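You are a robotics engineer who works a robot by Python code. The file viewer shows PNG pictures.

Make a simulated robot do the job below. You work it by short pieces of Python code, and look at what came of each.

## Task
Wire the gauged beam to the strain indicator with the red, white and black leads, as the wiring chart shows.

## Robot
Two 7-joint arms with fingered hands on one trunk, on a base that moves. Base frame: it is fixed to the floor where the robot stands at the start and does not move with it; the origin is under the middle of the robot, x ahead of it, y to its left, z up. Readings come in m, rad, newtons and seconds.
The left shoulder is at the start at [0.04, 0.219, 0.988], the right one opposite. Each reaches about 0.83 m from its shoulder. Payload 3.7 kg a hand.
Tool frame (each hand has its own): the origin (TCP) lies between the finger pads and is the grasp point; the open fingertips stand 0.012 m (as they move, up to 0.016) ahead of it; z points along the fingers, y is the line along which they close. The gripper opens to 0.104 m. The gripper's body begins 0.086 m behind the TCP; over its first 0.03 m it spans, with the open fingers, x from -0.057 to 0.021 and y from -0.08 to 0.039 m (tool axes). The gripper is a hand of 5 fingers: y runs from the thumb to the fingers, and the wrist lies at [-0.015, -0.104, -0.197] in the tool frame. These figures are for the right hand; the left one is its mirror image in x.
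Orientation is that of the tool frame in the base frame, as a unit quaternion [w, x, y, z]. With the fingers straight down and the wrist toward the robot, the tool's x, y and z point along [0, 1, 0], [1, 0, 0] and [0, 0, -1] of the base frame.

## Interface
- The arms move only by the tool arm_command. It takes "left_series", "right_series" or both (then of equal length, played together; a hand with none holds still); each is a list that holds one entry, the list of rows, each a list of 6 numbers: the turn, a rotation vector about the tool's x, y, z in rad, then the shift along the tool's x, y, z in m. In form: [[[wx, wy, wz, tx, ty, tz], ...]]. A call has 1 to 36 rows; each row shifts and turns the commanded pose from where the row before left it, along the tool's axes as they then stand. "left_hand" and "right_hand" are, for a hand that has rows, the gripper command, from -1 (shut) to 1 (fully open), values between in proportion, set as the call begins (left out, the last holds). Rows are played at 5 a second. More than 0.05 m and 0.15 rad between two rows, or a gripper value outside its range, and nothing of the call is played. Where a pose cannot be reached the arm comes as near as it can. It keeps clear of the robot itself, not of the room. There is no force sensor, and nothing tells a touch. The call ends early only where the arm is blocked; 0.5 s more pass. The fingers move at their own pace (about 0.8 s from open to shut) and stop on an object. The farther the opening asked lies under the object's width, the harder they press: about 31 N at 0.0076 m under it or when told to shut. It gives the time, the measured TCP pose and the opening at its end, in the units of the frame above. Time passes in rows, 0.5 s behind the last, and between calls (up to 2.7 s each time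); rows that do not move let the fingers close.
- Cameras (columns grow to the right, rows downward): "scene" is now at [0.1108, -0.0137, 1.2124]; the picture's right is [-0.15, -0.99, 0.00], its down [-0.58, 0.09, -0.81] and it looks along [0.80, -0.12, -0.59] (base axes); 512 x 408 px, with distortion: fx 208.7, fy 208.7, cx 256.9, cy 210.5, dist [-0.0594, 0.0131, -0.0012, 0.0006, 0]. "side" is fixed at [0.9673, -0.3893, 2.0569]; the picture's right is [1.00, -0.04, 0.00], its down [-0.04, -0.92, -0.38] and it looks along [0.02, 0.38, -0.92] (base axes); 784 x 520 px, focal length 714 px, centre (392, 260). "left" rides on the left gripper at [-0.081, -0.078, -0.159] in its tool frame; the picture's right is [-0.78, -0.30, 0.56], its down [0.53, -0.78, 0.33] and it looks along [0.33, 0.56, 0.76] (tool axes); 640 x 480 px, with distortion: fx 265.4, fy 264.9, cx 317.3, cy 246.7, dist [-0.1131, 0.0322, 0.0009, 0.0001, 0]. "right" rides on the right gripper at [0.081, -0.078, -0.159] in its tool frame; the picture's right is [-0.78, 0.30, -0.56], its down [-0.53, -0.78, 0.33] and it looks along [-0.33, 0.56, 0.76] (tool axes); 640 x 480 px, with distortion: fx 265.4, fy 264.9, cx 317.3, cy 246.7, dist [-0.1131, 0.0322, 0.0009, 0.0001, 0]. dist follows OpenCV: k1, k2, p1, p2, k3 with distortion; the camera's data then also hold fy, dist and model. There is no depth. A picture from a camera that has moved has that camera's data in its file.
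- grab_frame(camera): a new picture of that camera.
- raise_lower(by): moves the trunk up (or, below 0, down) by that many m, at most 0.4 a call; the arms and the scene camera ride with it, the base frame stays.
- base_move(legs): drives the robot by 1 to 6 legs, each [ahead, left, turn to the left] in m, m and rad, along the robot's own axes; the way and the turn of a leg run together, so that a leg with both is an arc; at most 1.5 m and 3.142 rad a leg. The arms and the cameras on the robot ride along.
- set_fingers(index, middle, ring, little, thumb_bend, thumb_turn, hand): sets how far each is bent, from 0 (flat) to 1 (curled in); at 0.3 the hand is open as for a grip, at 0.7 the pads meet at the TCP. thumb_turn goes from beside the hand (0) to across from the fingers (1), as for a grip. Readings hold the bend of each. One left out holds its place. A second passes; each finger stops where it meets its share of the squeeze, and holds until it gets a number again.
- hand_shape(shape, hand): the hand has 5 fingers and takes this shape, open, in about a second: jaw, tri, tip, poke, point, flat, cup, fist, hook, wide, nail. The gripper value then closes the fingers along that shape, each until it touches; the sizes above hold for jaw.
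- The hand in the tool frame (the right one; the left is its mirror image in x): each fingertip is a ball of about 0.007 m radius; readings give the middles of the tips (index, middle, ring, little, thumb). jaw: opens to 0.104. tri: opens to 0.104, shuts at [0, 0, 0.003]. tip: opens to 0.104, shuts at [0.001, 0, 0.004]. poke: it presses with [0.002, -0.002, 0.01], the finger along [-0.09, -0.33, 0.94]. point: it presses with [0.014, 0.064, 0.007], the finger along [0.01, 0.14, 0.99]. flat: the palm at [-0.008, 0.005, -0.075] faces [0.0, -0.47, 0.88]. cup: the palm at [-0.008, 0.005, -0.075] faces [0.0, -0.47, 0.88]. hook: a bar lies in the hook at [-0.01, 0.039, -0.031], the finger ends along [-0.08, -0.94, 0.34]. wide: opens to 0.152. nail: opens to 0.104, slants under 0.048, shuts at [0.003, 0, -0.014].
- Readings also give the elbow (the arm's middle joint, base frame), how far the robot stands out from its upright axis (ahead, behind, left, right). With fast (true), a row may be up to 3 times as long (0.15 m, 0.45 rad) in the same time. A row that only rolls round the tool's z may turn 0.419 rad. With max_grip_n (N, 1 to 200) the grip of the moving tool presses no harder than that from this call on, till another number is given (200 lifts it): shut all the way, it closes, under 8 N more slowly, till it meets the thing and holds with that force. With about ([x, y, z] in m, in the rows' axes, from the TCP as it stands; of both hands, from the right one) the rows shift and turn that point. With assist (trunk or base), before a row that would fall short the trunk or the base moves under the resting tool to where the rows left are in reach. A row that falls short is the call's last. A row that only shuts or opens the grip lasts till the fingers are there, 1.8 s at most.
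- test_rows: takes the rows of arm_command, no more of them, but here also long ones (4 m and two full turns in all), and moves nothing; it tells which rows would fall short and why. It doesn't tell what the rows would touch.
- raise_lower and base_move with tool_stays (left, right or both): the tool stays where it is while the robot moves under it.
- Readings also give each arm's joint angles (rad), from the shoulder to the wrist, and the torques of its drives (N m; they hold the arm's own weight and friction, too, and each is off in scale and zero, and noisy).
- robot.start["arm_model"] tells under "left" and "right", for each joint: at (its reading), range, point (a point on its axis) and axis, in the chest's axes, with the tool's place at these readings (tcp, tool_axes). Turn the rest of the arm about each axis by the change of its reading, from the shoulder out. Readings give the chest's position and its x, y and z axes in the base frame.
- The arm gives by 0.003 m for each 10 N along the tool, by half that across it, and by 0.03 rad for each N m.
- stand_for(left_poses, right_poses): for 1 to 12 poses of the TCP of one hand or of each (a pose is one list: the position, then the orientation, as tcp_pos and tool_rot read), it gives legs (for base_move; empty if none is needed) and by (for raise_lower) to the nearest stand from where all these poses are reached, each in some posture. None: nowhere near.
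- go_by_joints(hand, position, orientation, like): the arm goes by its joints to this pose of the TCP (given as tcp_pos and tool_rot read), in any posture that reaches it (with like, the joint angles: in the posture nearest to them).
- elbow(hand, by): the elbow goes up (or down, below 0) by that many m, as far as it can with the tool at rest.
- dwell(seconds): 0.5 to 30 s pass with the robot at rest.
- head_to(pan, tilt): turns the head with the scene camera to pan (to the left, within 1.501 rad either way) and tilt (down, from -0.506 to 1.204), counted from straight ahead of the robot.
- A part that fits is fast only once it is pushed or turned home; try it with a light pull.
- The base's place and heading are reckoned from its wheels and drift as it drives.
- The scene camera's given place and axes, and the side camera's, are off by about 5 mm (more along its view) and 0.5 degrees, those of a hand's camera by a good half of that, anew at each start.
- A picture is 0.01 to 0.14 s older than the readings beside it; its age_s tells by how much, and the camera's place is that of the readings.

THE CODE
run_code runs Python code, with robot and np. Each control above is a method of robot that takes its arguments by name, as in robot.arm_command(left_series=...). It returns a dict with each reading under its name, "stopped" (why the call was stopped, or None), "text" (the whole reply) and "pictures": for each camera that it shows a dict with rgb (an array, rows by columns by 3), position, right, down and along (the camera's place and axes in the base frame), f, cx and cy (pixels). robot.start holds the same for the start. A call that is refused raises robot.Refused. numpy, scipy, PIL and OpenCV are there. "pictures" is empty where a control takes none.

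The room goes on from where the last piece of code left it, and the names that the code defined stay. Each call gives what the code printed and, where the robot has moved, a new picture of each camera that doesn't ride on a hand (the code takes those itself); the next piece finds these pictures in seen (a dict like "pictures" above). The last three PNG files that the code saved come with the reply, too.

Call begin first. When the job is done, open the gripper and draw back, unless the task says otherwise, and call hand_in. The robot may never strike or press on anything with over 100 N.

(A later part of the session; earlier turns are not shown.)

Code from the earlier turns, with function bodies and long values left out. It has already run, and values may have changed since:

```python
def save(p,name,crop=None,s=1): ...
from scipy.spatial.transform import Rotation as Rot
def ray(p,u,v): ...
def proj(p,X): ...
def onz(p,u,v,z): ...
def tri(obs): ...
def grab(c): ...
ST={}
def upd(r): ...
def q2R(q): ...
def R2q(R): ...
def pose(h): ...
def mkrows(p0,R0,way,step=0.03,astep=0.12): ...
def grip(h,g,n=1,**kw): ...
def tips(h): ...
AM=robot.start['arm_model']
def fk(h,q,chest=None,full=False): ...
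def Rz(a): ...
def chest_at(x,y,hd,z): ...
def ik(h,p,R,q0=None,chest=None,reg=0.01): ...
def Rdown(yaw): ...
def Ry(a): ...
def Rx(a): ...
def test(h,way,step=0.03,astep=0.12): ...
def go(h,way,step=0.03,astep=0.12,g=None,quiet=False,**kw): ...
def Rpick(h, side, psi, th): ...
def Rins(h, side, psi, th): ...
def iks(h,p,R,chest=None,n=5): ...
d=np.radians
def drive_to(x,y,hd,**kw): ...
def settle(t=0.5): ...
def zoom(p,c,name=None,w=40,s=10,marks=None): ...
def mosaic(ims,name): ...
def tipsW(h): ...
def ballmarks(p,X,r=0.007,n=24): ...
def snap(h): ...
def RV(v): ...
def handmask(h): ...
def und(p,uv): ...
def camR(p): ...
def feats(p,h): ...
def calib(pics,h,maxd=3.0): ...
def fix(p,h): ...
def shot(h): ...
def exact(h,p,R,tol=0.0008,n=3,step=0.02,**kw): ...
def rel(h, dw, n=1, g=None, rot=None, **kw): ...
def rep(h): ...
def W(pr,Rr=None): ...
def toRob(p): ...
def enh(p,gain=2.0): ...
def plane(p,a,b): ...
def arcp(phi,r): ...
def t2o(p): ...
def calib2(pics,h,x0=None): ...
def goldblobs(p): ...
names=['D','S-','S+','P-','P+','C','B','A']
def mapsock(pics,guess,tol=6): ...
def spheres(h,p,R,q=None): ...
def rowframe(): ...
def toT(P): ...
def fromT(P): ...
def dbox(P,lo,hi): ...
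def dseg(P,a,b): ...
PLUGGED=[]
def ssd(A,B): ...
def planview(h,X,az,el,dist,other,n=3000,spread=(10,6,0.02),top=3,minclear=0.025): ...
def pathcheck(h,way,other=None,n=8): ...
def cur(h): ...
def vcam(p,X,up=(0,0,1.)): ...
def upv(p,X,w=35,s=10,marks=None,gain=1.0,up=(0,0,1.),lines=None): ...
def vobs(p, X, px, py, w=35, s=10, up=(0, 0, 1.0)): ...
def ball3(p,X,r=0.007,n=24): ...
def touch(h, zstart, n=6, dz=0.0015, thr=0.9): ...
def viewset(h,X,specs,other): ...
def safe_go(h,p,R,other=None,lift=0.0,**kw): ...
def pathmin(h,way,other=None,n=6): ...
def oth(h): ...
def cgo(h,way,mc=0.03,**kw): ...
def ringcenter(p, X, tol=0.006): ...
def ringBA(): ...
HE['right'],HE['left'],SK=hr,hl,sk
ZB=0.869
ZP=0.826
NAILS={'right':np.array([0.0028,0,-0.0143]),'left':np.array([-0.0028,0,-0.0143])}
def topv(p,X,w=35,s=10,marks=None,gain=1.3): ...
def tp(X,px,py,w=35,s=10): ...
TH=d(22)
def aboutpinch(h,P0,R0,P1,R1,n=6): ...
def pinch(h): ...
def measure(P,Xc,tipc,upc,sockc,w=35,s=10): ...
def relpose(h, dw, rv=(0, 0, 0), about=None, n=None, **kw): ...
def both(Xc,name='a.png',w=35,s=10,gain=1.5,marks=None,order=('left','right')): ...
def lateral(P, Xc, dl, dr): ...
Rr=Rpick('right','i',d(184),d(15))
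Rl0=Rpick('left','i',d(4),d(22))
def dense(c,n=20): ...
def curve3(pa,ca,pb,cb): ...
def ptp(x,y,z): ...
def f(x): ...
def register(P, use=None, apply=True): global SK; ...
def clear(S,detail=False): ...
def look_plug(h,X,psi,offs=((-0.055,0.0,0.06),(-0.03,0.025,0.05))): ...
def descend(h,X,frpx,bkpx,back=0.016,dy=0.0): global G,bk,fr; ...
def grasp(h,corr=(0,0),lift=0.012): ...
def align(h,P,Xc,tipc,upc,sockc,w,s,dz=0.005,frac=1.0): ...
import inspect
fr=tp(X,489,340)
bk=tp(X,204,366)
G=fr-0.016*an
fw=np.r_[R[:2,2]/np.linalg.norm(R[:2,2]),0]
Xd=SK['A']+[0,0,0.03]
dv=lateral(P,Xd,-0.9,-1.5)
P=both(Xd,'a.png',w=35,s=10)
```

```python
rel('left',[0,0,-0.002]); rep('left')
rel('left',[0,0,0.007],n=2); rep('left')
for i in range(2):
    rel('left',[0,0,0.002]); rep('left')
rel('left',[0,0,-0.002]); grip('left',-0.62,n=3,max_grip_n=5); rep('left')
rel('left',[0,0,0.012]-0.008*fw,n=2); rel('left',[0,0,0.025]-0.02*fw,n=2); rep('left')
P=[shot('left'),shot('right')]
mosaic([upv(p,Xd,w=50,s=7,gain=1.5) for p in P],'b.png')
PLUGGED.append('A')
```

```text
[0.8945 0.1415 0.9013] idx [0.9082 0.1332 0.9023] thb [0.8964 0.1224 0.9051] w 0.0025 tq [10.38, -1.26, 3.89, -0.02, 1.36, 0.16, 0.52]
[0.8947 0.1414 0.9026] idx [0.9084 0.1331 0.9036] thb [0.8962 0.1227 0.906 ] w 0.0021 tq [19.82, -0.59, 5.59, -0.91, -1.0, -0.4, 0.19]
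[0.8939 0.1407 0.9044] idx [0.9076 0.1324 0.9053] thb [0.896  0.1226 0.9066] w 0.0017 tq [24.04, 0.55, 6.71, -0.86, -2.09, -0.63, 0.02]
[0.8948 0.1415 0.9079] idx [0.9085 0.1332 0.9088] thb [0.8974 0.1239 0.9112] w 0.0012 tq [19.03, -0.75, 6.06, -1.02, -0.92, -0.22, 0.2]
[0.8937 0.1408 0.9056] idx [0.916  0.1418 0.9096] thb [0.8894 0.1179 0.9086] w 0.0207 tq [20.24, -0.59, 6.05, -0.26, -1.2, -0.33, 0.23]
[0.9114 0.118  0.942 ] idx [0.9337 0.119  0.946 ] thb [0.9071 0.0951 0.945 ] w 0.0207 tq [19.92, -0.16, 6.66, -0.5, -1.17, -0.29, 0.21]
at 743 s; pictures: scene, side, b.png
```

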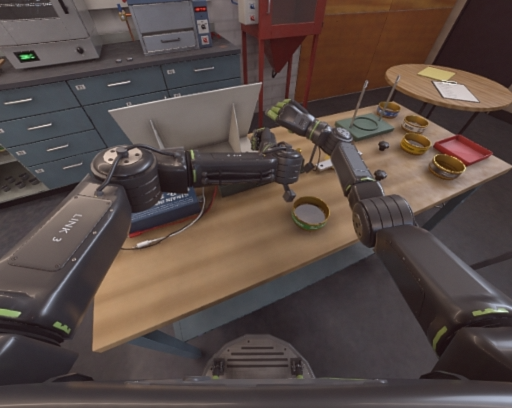

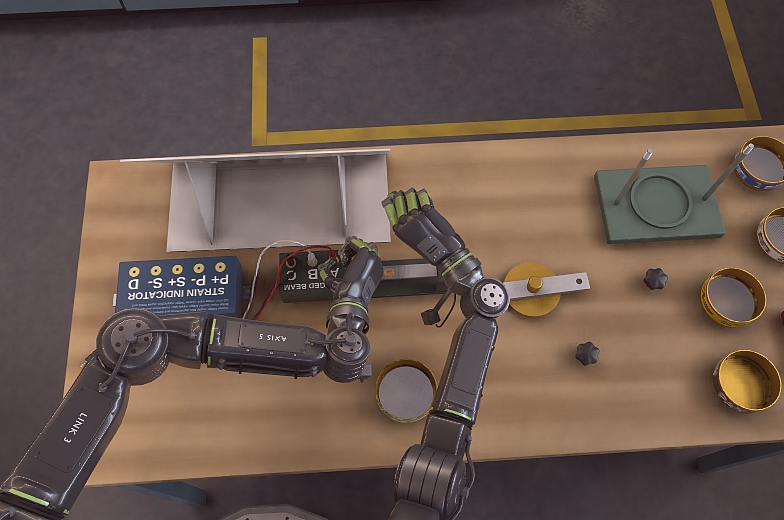

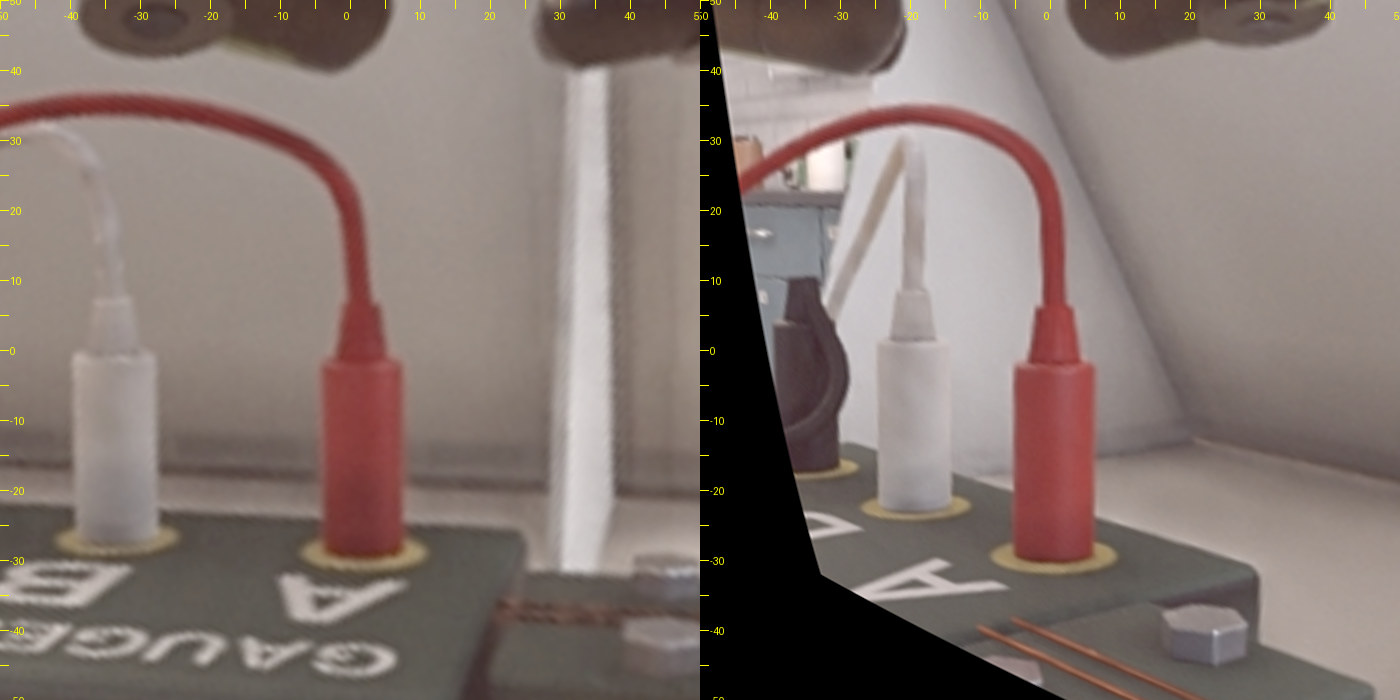

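```python
p,R=pose('right')
way=[(p+[0.04,-0.01,0.04],R),(np.array([1.25,-0.02,1.05]),Rr)]
cgo('right',way,mc=0.02,quiet=True)
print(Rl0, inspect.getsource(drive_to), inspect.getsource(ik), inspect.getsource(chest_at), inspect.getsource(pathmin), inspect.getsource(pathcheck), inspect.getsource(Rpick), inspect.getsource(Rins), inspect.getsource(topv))
p0,R0=pose('left')
way=[(p0+[0.0,-0.04,0.08],R0),(np.array([0.70,-0.05,1.05]),R0@RV(0.5*Rot.from_matrix(R0.T@Rl0).as_rotvec())),(np.array([0.45,-0.12,1.05]),Rl0)]
print(pathmin('left',way,oth('left')))
```

```text
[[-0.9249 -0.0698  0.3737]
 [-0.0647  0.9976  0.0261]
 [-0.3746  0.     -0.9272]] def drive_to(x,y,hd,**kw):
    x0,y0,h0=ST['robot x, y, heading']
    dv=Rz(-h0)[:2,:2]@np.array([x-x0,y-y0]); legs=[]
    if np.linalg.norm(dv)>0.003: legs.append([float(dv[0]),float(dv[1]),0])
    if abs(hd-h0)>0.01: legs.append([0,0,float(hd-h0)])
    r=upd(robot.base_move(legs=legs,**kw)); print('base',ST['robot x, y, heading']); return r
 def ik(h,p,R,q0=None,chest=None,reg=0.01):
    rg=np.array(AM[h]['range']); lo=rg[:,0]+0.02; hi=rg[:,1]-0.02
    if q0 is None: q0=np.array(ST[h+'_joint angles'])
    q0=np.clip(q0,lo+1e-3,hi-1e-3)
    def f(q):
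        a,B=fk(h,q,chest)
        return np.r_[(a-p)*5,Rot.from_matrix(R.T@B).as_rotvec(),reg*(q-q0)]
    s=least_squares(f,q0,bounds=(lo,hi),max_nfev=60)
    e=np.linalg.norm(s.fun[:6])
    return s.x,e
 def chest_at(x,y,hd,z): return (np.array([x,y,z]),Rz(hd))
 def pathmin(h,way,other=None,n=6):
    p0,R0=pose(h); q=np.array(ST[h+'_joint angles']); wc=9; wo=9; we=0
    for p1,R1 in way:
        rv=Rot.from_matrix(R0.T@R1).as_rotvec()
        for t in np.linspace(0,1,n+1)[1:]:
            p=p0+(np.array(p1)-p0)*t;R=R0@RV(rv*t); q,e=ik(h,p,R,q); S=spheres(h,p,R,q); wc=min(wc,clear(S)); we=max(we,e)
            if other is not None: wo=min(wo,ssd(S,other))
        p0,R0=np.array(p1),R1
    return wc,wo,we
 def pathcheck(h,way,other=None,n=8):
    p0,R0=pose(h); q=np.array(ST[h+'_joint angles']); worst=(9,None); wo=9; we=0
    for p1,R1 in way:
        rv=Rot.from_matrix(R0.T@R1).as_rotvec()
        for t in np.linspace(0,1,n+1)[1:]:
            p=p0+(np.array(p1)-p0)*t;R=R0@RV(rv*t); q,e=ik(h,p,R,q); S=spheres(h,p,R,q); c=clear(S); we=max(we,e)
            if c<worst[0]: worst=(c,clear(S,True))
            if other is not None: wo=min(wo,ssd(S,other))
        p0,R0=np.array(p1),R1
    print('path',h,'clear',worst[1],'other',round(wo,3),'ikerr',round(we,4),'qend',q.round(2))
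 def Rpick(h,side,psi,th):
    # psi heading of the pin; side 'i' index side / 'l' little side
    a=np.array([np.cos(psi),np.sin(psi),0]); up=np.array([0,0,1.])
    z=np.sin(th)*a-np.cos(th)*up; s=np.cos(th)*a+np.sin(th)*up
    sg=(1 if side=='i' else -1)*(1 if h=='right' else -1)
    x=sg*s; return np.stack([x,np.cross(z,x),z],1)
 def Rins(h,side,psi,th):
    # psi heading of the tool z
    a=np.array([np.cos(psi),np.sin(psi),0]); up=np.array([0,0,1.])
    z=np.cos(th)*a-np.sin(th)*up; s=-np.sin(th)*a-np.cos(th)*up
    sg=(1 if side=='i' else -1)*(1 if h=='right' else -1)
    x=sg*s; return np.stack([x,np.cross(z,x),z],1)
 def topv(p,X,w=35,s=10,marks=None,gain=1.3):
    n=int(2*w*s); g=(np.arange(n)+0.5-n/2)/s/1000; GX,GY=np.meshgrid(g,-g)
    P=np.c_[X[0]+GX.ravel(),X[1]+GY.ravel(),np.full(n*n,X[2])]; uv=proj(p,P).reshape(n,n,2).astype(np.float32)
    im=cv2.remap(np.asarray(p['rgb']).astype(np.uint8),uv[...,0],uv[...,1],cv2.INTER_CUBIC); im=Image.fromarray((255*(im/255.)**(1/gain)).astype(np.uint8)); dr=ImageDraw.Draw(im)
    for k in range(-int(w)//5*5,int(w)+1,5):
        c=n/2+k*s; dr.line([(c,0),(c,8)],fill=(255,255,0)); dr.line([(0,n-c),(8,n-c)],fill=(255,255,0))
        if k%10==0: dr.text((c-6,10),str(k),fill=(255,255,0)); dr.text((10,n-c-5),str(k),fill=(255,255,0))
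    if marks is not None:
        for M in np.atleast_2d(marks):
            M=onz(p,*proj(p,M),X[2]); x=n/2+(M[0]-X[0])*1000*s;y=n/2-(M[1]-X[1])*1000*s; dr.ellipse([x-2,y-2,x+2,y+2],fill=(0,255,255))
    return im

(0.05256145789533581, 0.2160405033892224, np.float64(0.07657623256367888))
at 747 s; pictures: scene, side
```

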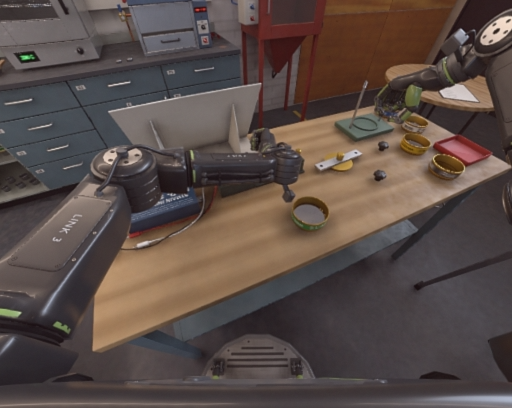

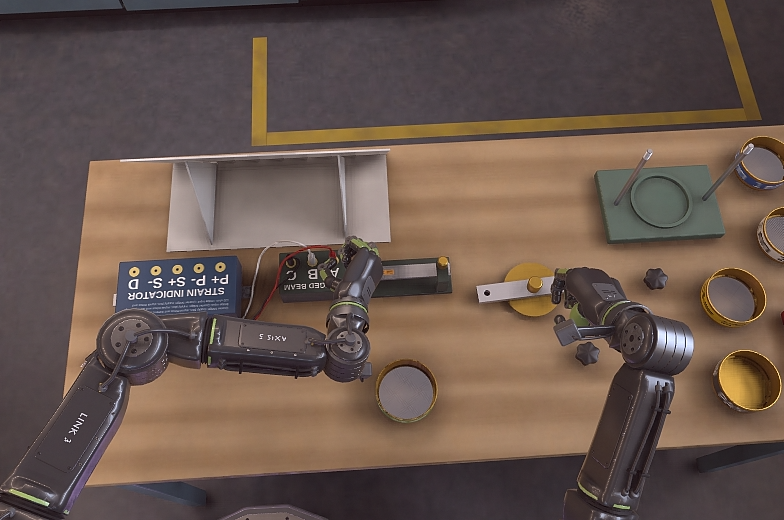

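```python
R1=Rpick('left','i',d(30),d(22))
for pe in ([0.45,0.0,1.0],[0.42,0.03,1.02],[0.40,0.0,1.0]):
    way=[(p0+[0.0,-0.04,0.06],R0),(np.array([0.80,0.0,1.0]),R1),(np.array(pe),R1)]
    pathcheck('left',way,oth('left'))
```

```text
path left clear {'sieve': (0.047, 14), 'plugA': (0.048, 0), 'plugB': (0.061, 1), 'beam': (0.073, 0)} other 0.215 ikerr 0.0001 qend [ 1.33  1.82 -1.16  2.28  1.15 -1.19  1.55]
path left clear {'sieve': (0.047, 14), 'plugA': (0.048, 0), 'plugB': (0.061, 1), 'beam': (0.073, 0)} other 0.215 ikerr 0.0001 qend [ 1.35  1.78 -1.13  2.12  1.22 -1.2   1.38]
path left clear {'sieve': (0.047, 14), 'plugA': (0.048, 0), 'plugB': (0.061, 1), 'beam': (0.073, 0)} other 0.215 ikerr 0.0001 qend [ 1.34  1.93 -1.21  2.19  1.23 -1.07  1.37]
at 747 s; pictures: none, as the robot has not moved
```

```python
way=[(p0+[0.0,-0.04,0.06],R0),(np.array([0.80,0.0,1.0]),R1),(np.array([0.45,0.0,1.0]),R1)]
go('left',way,quiet=True); settle(); rep('left'); print(ST['left_joint angles'])
p=shot('left'); save(p,'b.png',s=1.5)
mosaic([topv(p,np.array([0.62,0.02,ZP]),w=200,s=3)],'a.png')
```

```text
[ 0.4509 -0.0013  0.9983] idx [0.4383 0.0122 1.0114] thb [ 0.4573 -0.018   1.0136] w 0.0207 tq [3.19, 0.71, 6.74, -1.08, -0.7, 0.24, 0.22]
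[1.539, 1.785, -1.311, 2.288, 1.145, -1.278, 1.534]
at 755 s; pictures: scene, side, b.png, a.png
```

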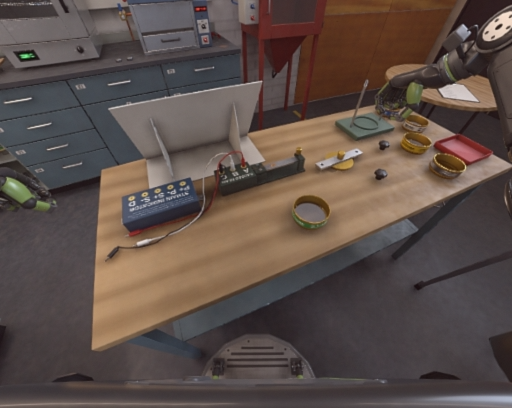

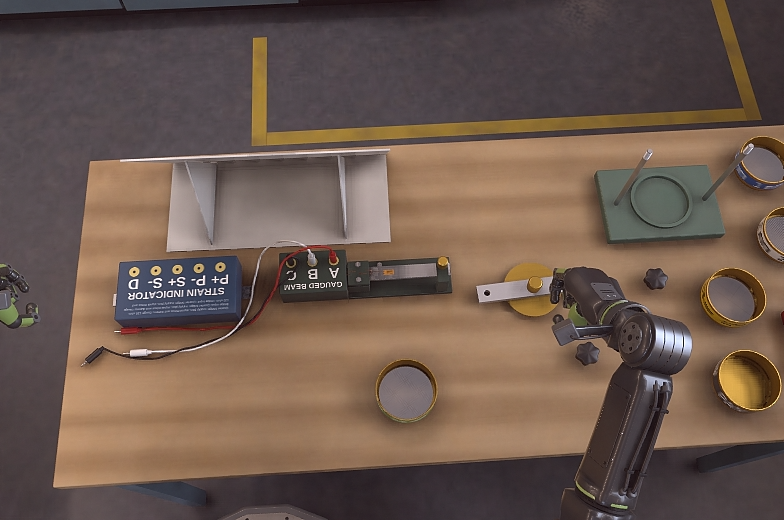

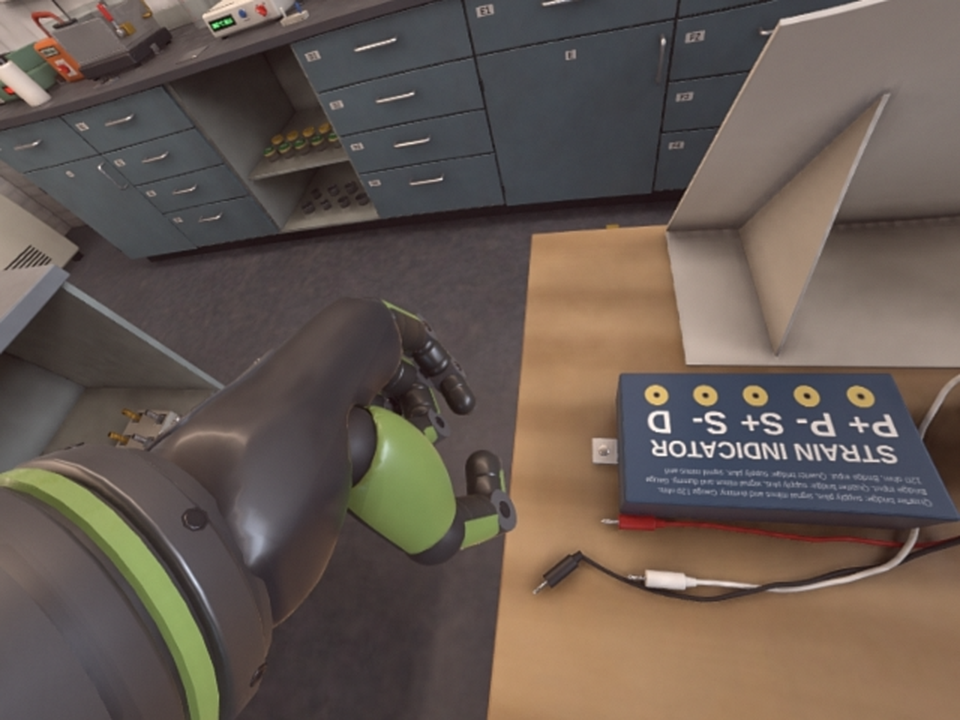

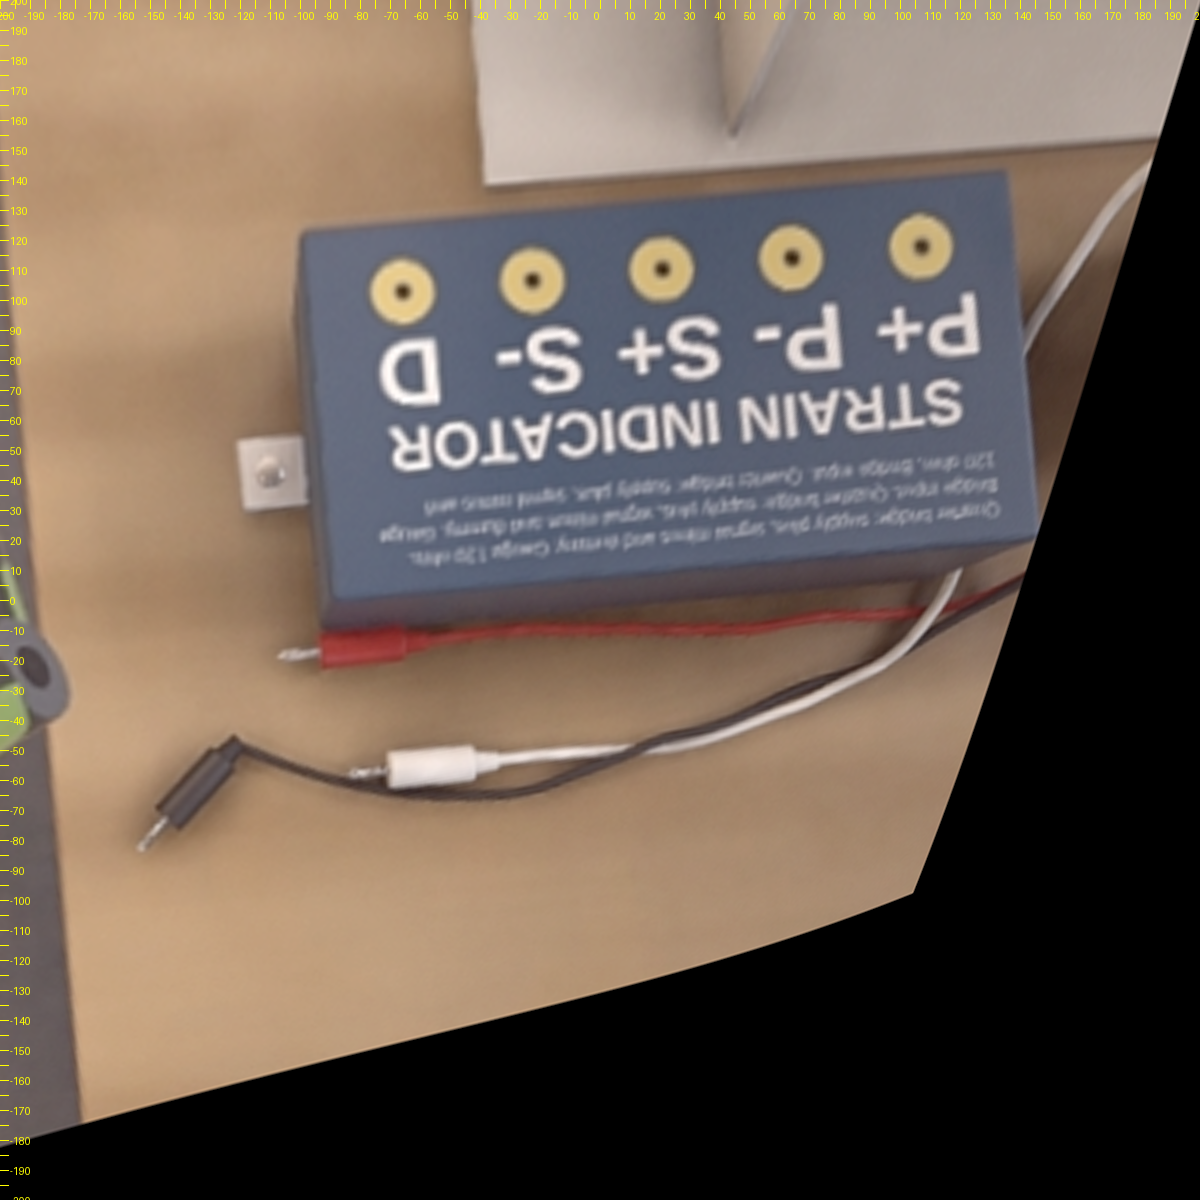

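```python
print({k:v for k,v in ST.items() if 'chest' in k or 'robot' in k})
h='right'; N_=NAILS[h]
need=[]
for X_,ps in (((0.485,-0.042),210),((0.55,-0.05),185),((0.55,-0.05),225),((0.58,-0.10),200),((0.60,-0.15),225)):
    R=Rpick(h,'i',d(ps),TH); need.append((np.r_[X_,0.8285]-R@N_,R))
for n in ('P+','S-','D'):
    R=Rins(h,'i',d(52),TH); need.append((SK[n]+[0,0,0.03]-R@N_,R))
    print(n,clear(spheres(h,SK[n]+[0,0,0.025]-R@N_,R),True))
rg=np.array(AM[h]['range']); print(rg, ST['right_joint angles'])
res=[]
for bx,by,hd,z in [(0.7326,-0.506,1.251,1.12),(0.667,-0.555,1.38,1.12),(0.62,-0.555,1.5,1.12),(0.58,-0.57,1.5,1.12),(0.55,-0.57,1.6,1.12),(0.55,-0.56,1.4,1.12),(0.5,-0.57,1.5,1.12),(0.58,-0.57,1.7,1.12)]:
    ch=chest_at(bx,by,hd,z); q=np.array(ST['right_joint angles']); out=[]
    for p,R in need:
        q,e=ik(h,p,R,q,ch); mg=np.minimum(q-rg[:,0],rg[:,1]-q); out.append('%.3f/%.2f(%d)'%(e,mg.min(),mg.argmin()))
    print(bx,by,hd,z,out)
```

```text
{'robot x, y, heading': [0.7326, -0.506, 1.251], 'chest position': [0.7353, -0.5029, 1.1197], 'chest axes': [[0.3136, 0.9495, -0.0012], [-0.9496, 0.3136, -0.0004], [0.0, 0.0013, 1.0]]}
P+ {'ind': (0.017, 0), 'table': (0.023, 14), 'brace': (0.056, 2), 'beam': (0.071, 8)}
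S- {'ind': (0.017, 0), 'table': (0.023, 14), 'brace': (0.108, 1), 'chart': (0.145, 7)}
D {'ind': (0.017, 0), 'table': (0.023, 14), 'brace': (0.134, 1), 'chart': (0.155, 7)}
[[-1.1519  2.9671]
 [-0.4014  2.5656]
 [-2.5656  2.5656]
 [ 0.0349  2.5133]
 [-2.8623  2.8623]
 [-2.0071  2.0071]
 [-3.002   3.002 ]] [1.48, 0.744, -0.812, 0.929, 1.47, -1.506, -0.182]
0.7326 -0.506 1.251 1.12 ['0.157/0.02(1)', '0.000/0.07(1)', '0.000/0.03(1)', '0.000/0.21(1)', '0.000/0.32(1)', '0.000/0.07(1)', '0.279/0.02(1)', '0.397/0.02(1)']
0.667 -0.555 1.38 1.12 ['0.000/0.11(1)', '0.000/0.28(1)', '0.000/0.21(1)', '0.000/0.34(1)', '0.000/0.45(1)', '0.000/0.34(1)', '0.025/0.02(1)', '0.130/0.02(1)']
0.62 -0.555 1.5 1.12 ['0.000/0.40(1)', '0.000/0.52(1)', '0.000/0.48(1)', '0.000/0.57(1)', '0.000/0.67(5)', '0.000/0.62(1)', '0.000/0.31(1)', '0.000/0.19(1)']
0.58 -0.57 1.5 1.12 ['0.000/0.48(1)', '0.000/0.61(1)', '0.000/0.55(1)', '0.000/0.65(1)', '0.000/0.66(5)', '0.000/0.67(1)', '0.000/0.38(1)', '0.000/0.28(1)']
0.55 -0.57 1.6 1.12 ['0.000/0.69(1)', '0.000/0.75(3)', '0.000/0.75(1)', '0.000/0.60(3)', '0.000/0.60(3)', '0.000/0.86(1)', '0.000/0.58(1)', '0.000/0.48(1)']
0.55 -0.56 1.4 1.12 ['0.000/0.45(1)', '0.000/0.59(1)', '0.000/0.50(1)', '0.000/0.63(1)', '0.000/0.64(5)', '0.000/0.62(1)', '0.000/0.35(1)', '0.000/0.24(1)']
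0.5 -0.57 1.5 1.12 ['0.000/0.69(1)', '0.000/0.79(3)', '0.000/0.72(1)', '0.000/0.67(3)', '0.000/0.66(5)', '0.000/0.81(1)', '0.000/0.56(1)', '0.000/0.46(1)']
0.58 -0.57 1.7 1.12 ['0.000/0.73(1)', '0.000/0.70(3)', '0.000/0.80(5)', '0.000/0.54(3)', '0.000/0.53(3)', '0.000/0.93(1)', '0.000/0.63(1)', '0.000/0.53(1)']
at 755 s; pictures: none, as the robot has not moved
```

```python
print({k:v for k,v in ST.items() if 'elbow' in k or 'head' in k or 'stand' in k})
HP=[v for k,v in ST.items() if 'head' in k and 'heading' not in k]
r=robot.head_to(pan=1.45,tilt=0.65); A=robot.grab_frame(camera='scene')['pictures']['scene']; save(A,'a.png',s=2)
print(r['text'][:1500])
```

```text
{'left_elbow': [0.2277, -0.3414, 1.1266], 'right_elbow': [1.2255, -0.3654, 1.112], 'robot x, y, heading': [0.7326, -0.506, 1.251], 'stands out': [0.678, 0.371, 0.6, 0.499], 'head pan, tilt': [0.0, 0.902]}
time: 757.0
left_tcp_pos: [0.4509, -0.0011, 0.9982]
left_tool_rot: [0.185, -0.257, 0.947, 0.049]
left_grip_width: 0.0207
left_shape: nail
left_bend: [0.72, 0.93, 0.95, 0.96, 0.5, 1.0]
left_fingertips: [[-0.0012, 0.018, -0.0137], [0.0085, -0.0043, -0.047], [0.0254, -0.0069, -0.0546], [0.0367, -0.0078, -0.0617], [-0.003, -0.0177, -0.0152]]
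left_joint angles: [1.539, 1.785, -1.312, 2.288, 1.145, -1.278, 1.534]
left_joint torques: [2.57, -0.06, 6.5, -1.06, -0.69, 0.3, 0.15]
left_elbow: [0.2277, -0.3414, 1.1266]
right_tcp_pos: [1.2459, -0.0206, 1.052]
right_tool_rot: [-0.129, -0.034, 0.991, -0.006]
right_grip_width: 0.0156
right_shape: nail
right_bend: [0.73, 0.93, 0.95, 0.96, 0.5, 1.0]
right_fingertips: [[0.0032, 0.0152, -0.0128], [-0.0092, -0.0036, -0.0467], [-0.0248, -0.0071, -0.0572], [-0.0354, -0.0088, -0.0623], [0.0033, -0.016, -0.0149]]
right_joint angles: [1.482, 0.742, -0.812, 0.927, 1.468, -1.506, -0.183]
right_joint torques: [17.43, 0.01, 3.2, 1.52, 0.45, 0.96, -0.1]
right_elbow: [1.2255, -0.3654, 1.112]
trunk travel left (down, up): [-0.356, 0.116]
robot x, y, heading: [0.7326, -0.506, 1.251]
stands out: [0.679, 0.371, 0.6, 0.498]
chest position: [0.7353, -0.5028, 1.1197]
chest axes: [[0.3136, 0.9495, -0.0012], [-0.9495, 0.3136, -0.0005], [-0.0001, 0.0013, 1.0]]
head pan, tilt: [1.449, 0.649]
at 757 s; pictures: scene, side, a.png
```

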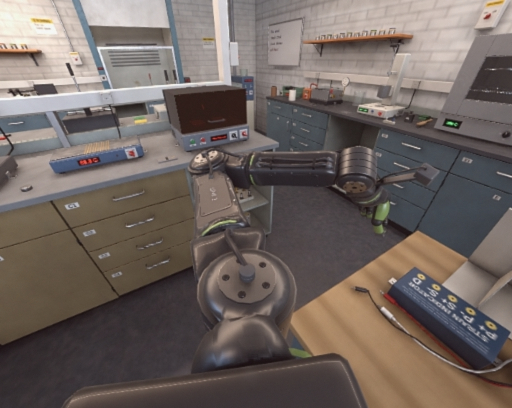

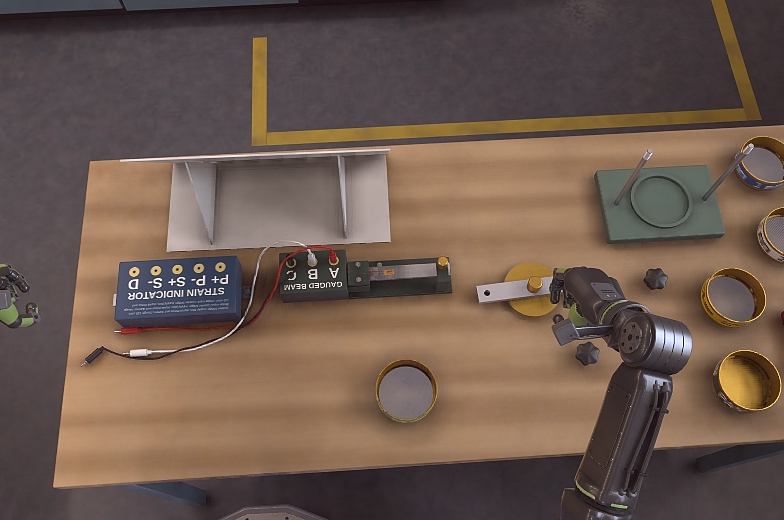

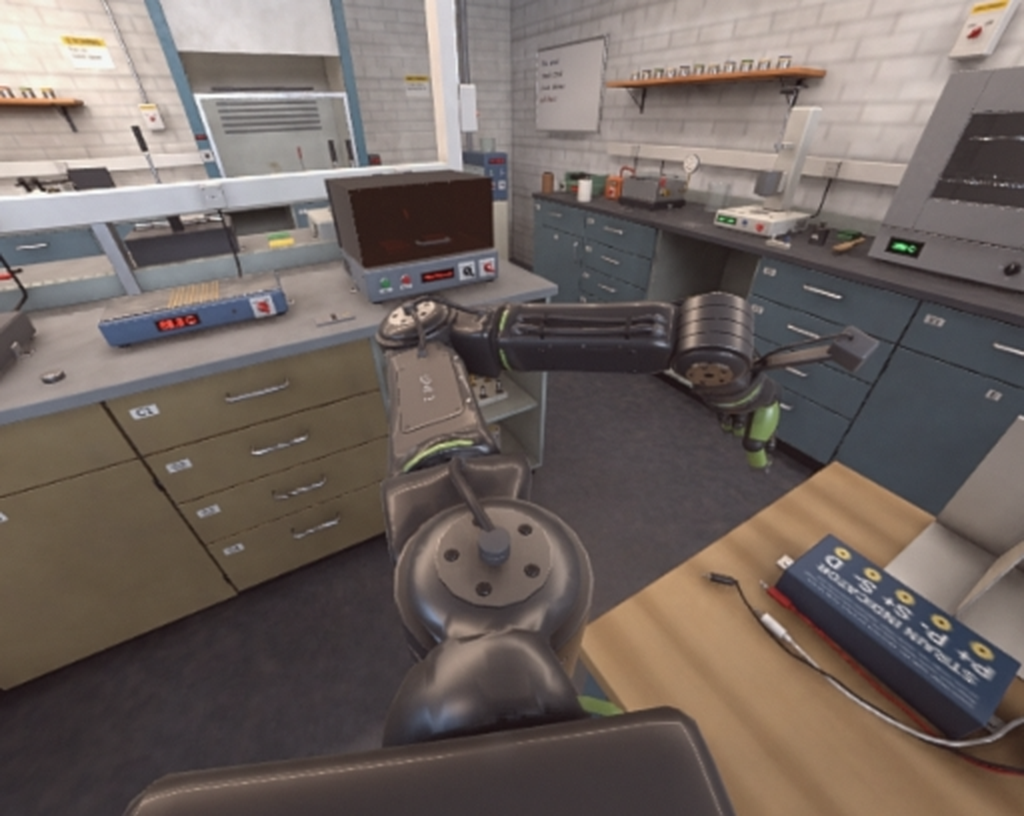

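```python
print(onz(A,235/2,590/2,0),onz(A,385/2,535/2,0))
upd(robot.head_to(pan=0.0,tilt=0.9))
drive_to(0.57,-0.575,1.6); settle(); rep('left'); rep('right'); print(ST['chest position'])
```

```text
[-0.4629 -1.0099  0.    ] [-0.4819 -0.4678  0.    ]
base [0.5753, -0.5747, 1.595]
[ 0.1332 -0.1956  0.9985] idx [ 0.1168 -0.1871  1.0116] thb [ 0.1449 -0.2092  1.0137] w 0.0207 tq [3.11, 1.12, 6.71, -1.4, -0.71, 0.26, 0.17]
[0.8901 0.0559 1.0527] idx [0.8841 0.0699 1.0659] thb [0.8972 0.0415 1.068 ] w 0.0156 tq [17.0, 0.32, 3.19, 1.27, 0.42, 0.91, -0.08]
[0.5724, -0.571, 1.1175]
at 762 s; pictures: scene, side
```

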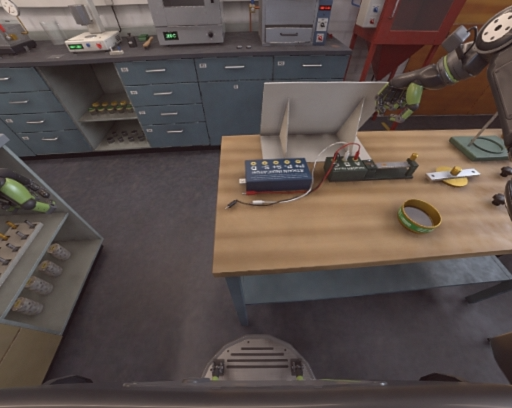

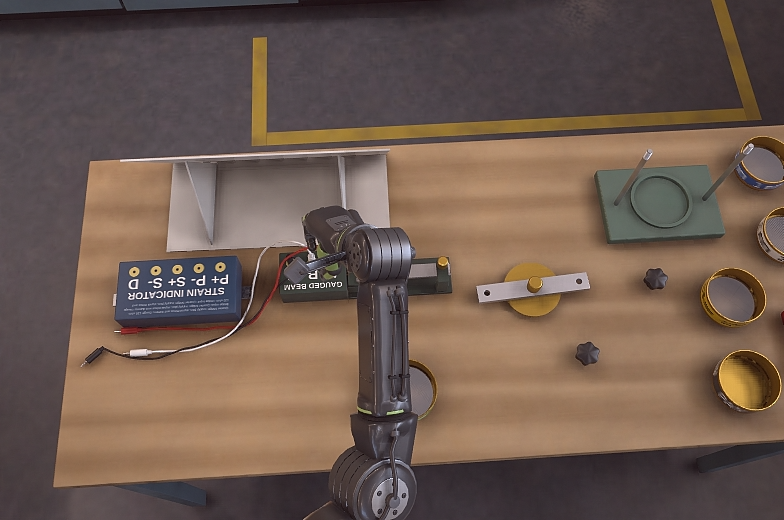

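```python
h='right'; R=Rpick(h,'i',d(190),TH)
cgo(h,[(np.array([0.80,-0.03,1.02]),R),(np.array([0.76,0.0,0.96]),R)],quiet=True); settle(); A=shot(h)
cgo(h,[(np.array([0.66,-0.01,0.93]),R)],quiet=True); settle(); B=shot(h)
save(B,'b.png',s=1.5)
mosaic([topv(p,np.r_[0.64,0.07,ZB],w=140,s=2.5,marks=np.array([SK[n] for n in names])) for p in (A,B)],'a.png')
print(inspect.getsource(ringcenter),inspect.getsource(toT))
register([A,B],apply=False)
```

```text
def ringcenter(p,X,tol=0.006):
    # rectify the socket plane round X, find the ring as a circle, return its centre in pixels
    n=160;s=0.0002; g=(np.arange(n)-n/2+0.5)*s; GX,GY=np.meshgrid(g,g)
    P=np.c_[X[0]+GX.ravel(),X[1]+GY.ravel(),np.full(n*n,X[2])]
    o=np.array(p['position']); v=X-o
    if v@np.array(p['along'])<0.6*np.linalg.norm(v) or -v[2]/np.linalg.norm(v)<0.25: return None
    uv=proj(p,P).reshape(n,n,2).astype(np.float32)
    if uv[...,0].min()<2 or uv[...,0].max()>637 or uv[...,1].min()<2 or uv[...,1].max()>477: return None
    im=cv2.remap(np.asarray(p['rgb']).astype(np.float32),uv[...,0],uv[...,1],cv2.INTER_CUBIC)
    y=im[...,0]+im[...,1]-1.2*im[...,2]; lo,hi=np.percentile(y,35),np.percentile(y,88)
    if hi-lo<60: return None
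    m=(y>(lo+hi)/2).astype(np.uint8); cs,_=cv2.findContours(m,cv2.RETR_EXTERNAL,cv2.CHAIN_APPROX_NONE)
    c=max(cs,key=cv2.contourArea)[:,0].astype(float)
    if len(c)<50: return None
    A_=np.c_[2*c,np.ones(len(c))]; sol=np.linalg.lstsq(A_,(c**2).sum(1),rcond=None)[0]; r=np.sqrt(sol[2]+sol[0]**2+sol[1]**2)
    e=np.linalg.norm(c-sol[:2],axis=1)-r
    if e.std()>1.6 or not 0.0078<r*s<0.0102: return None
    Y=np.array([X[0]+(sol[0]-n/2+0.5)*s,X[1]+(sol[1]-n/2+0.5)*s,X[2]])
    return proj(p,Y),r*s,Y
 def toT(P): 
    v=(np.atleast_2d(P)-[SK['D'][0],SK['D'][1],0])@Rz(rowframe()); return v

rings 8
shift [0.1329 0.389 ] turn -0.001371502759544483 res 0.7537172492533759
at 767 s; pictures: scene, side, b.png, a.png
```

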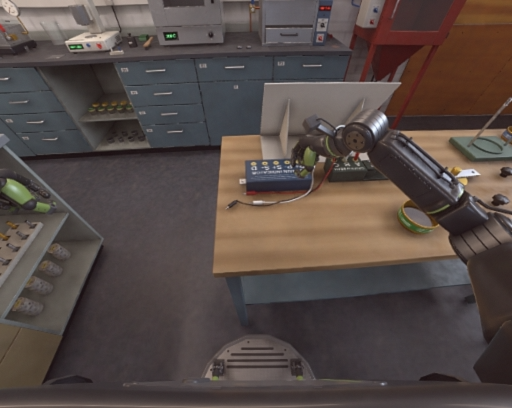

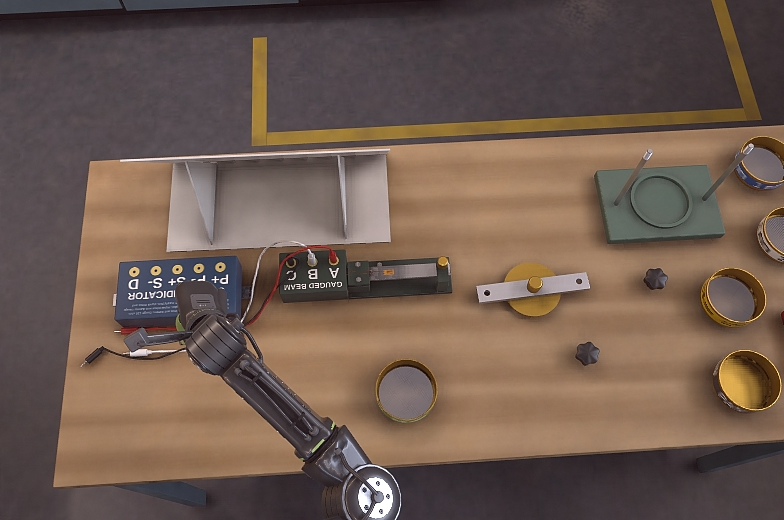

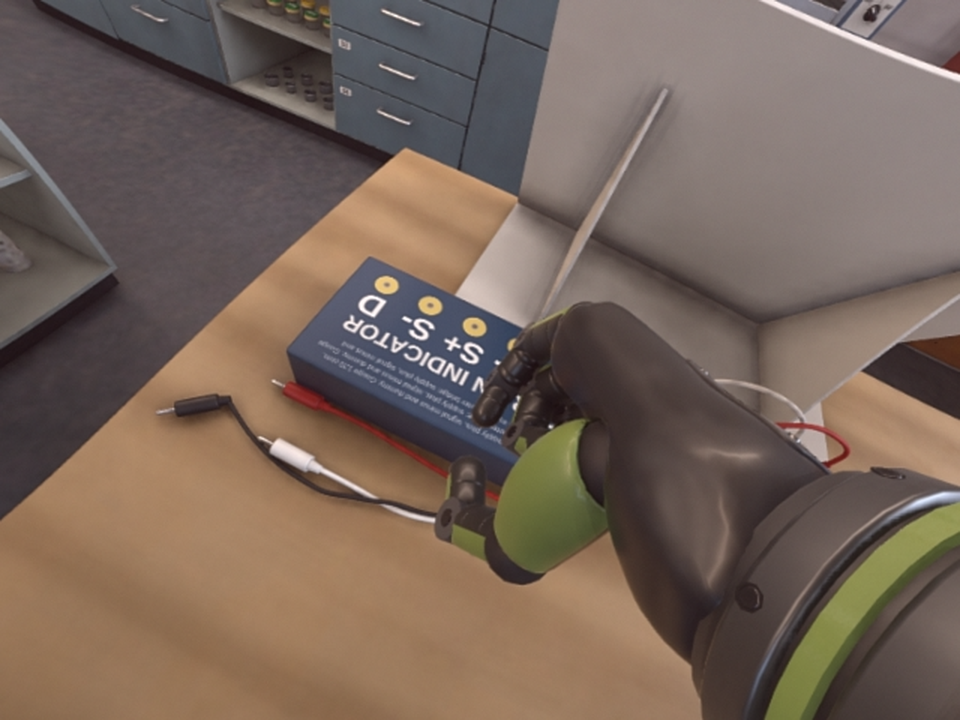

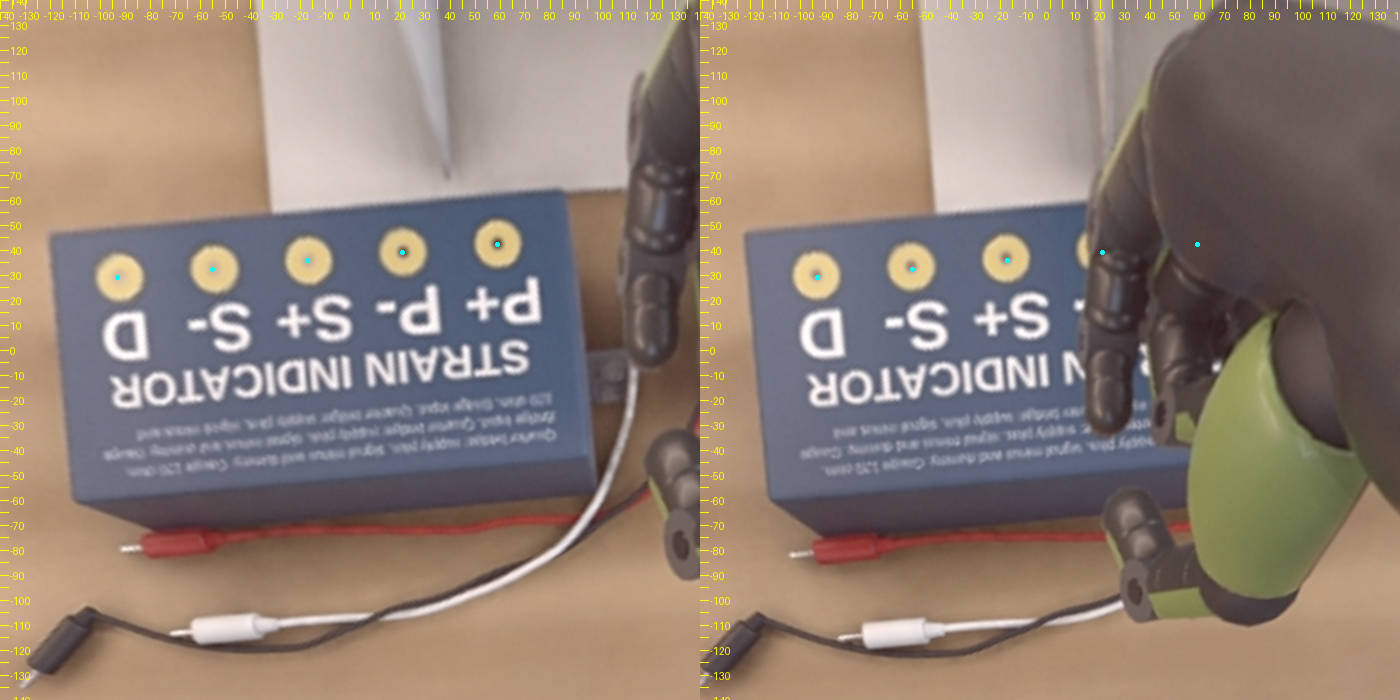

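```python
register([A,B])
h='right'; X=np.array([0.485,-0.042,ZP])
for ps,th in ((228,22),(228,8),(215,8),(205,8),(215,0)):
    R=Rpick(h,'i',d(ps),d(th)); S_=spheres(h,np.r_[X[:2],0.8285]-R@NAILS[h],R); print(ps,th,clear(S_,True),S_[5:8].round(3).tolist())
grip(h,-0.62,max_grip_n=5)
R=Rpick(h,'i',d(215),d(10)); P=[]
for off in ([0.045,0.01,0.085],[0.028,0.005,0.065]):
    if cgo(h,[(X+off-R@NAILS[h],R)],mc=0.012,quiet=True): settle(); P.append(shot(h))
mosaic([topv(p,X) for p in P],'a.png'); save(P[-1],'b.png',s=1.5)
```

```text
rings 8
shift [0.1329 0.389 ] turn -0.001371502759544483 res 0.7537172492533759
228 22 {'ind': (-0.002, 10), 'table': (-0.0, 0), 'beam': (0.198, 13), 'brace': (0.2, 10)} [[0.489, -0.015, 0.847, 0.012], [0.498, -0.0, 0.845, 0.013], [0.512, 0.011, 0.844, 0.012]]
228 8 {'table': (-0.0, 0), 'ind': (0.013, 7), 'brace': (0.216, 7), 'chart': (0.239, 13)} [[0.485, -0.019, 0.852, 0.012], [0.495, -0.004, 0.855, 0.013], [0.509, 0.007, 0.857, 0.012]]
215 8 {'table': (-0.0, 0), 'ind': (0.012, 7), 'brace': (0.214, 7), 'chart': (0.255, 10)} [[0.491, -0.02, 0.852, 0.012], [0.503, -0.007, 0.855, 0.013], [0.519, 0.0, 0.857, 0.012]]
205 8 {'table': (-0.0, 0), 'ind': (0.017, 7), 'brace': (0.215, 7), 'chart': (0.258, 10)} [[0.494, -0.021, 0.852, 0.012], [0.509, -0.011, 0.855, 0.013], [0.526, -0.006, 0.857, 0.012]]
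215 0 {'table': (-0.0, 0), 'ind': (0.016, 7), 'brace': (0.22, 7), 'chart': (0.26, 10)} [[0.488, -0.022, 0.854, 0.012], [0.5, -0.01, 0.859, 0.013], [0.516, -0.002, 0.864, 0.012]]
at 771 s; pictures: scene, side, a.png, b.png
```

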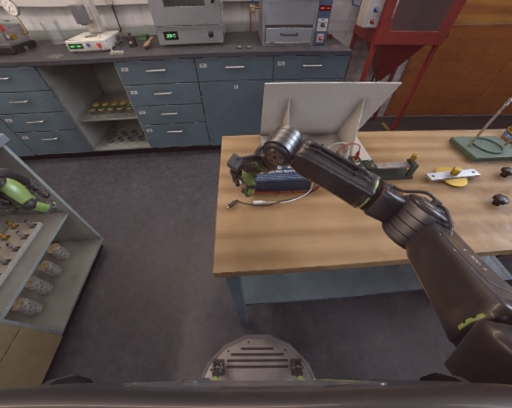

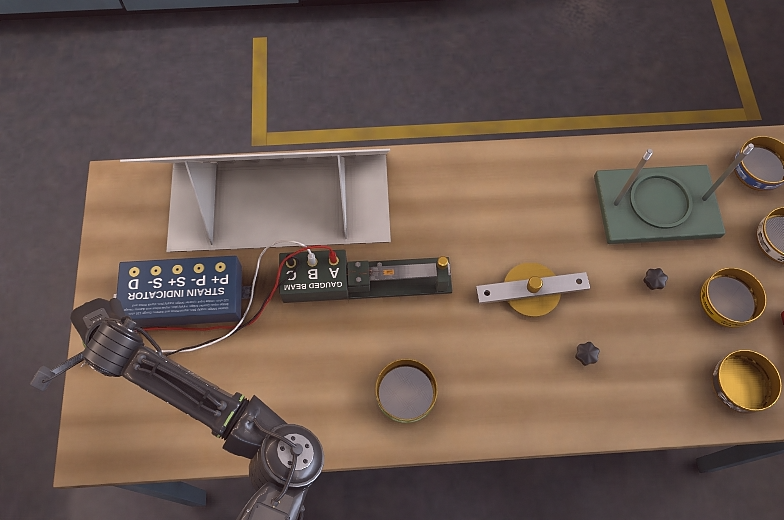

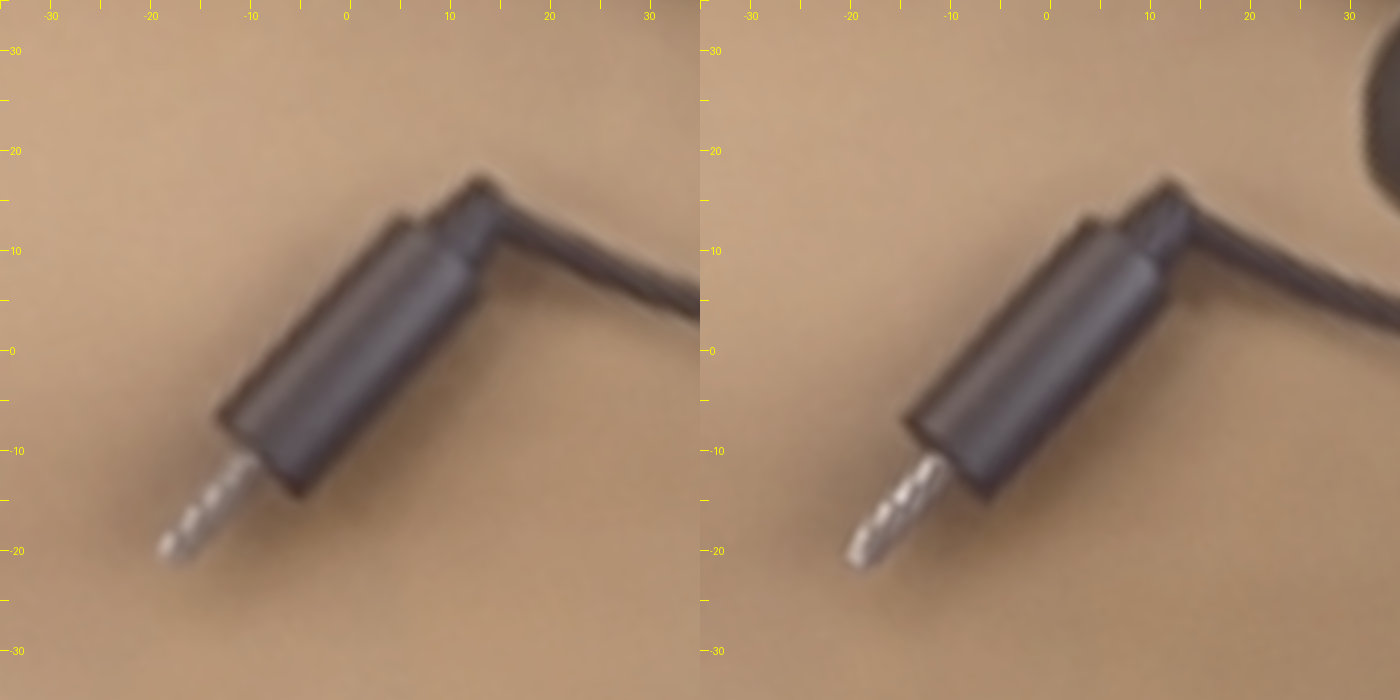

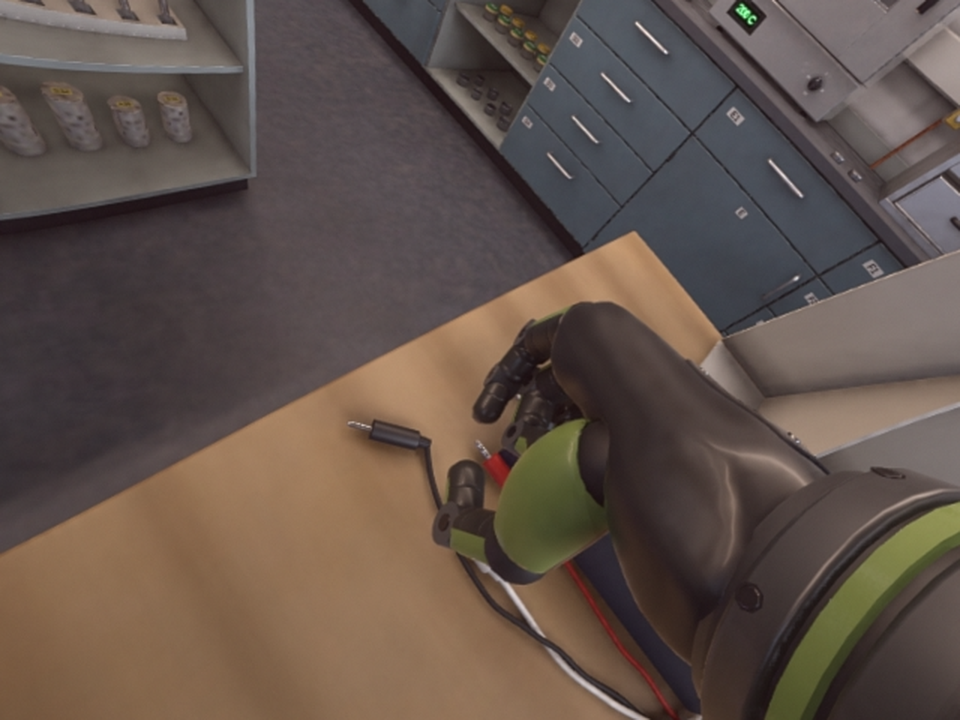

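```python
def descend(h,X,frpx,bkpx,back=0.016,dy=0.0,th=None,dpsi=0):
    global G,fr,bk
    th=TH if th is None else th
    fr=tp(X,*frpx); bk=tp(X,*bkpx); an=(fr-bk)/np.linalg.norm(fr-bk); psi=np.arctan2(an[1],an[0]); R=Rpick(h,'i',psi+dpsi,th); G=fr-back*an+R[:,1]*dy; N_=NAILS[h]
    S_=spheres(h,np.r_[G[:2],0.8285]-R@N_,R); c=clear(S_,True); print('G',G,np.degrees(psi),c)
    if min(v[0] for k,v in c.items() if k!='table')<0.001: print('too tight'); return
    go(h,[(np.r_[G[:2],max(pinch(h)[2],0.86)]-R@N_,R),(np.r_[G[:2],0.85]-R@N_,R)],quiet=True,step=0.02); settle()
    go(h,[(np.r_[G[:2],0.84]-R@N_,R)],quiet=True); e=pinch(h)-np.r_[G[:2],0.84]; print('err',e*1000)
    p=shot(h); T=tipsW(h)
    mosaic([topv(p,G,marks=np.array([fr,bk,G,np.r_[T[0,:2],ZP],np.r_[T[4,:2],ZP]])),zoom(p,(320,292),w=50,s=7)],'a.png'); save(p,'b.png',s=1.5); return p
p=descend('right',X,(252,457),(435,255),back=0.015,th=d(8),dpsi=d(-4)); rep('right')
```

```text
G [ 0.4853 -0.0416  0.826 ] -132.17470824162993 {'table': (-0.0, 0), 'ind': (0.012, 7), 'brace': (0.215, 7), 'chart': (0.246, 13)}
err [-0.6202 -0.6795  1.0503]
[ 0.4852 -0.0417  0.8265] idx [ 0.4724 -0.0305  0.8399] thb [ 0.4965 -0.0553  0.8415] w 0.0195 tq [16.73, -1.67, 4.67, 1.29, -0.05, 1.18, -0.09]
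at 774 s; pictures: scene, side, a.png, b.png
```

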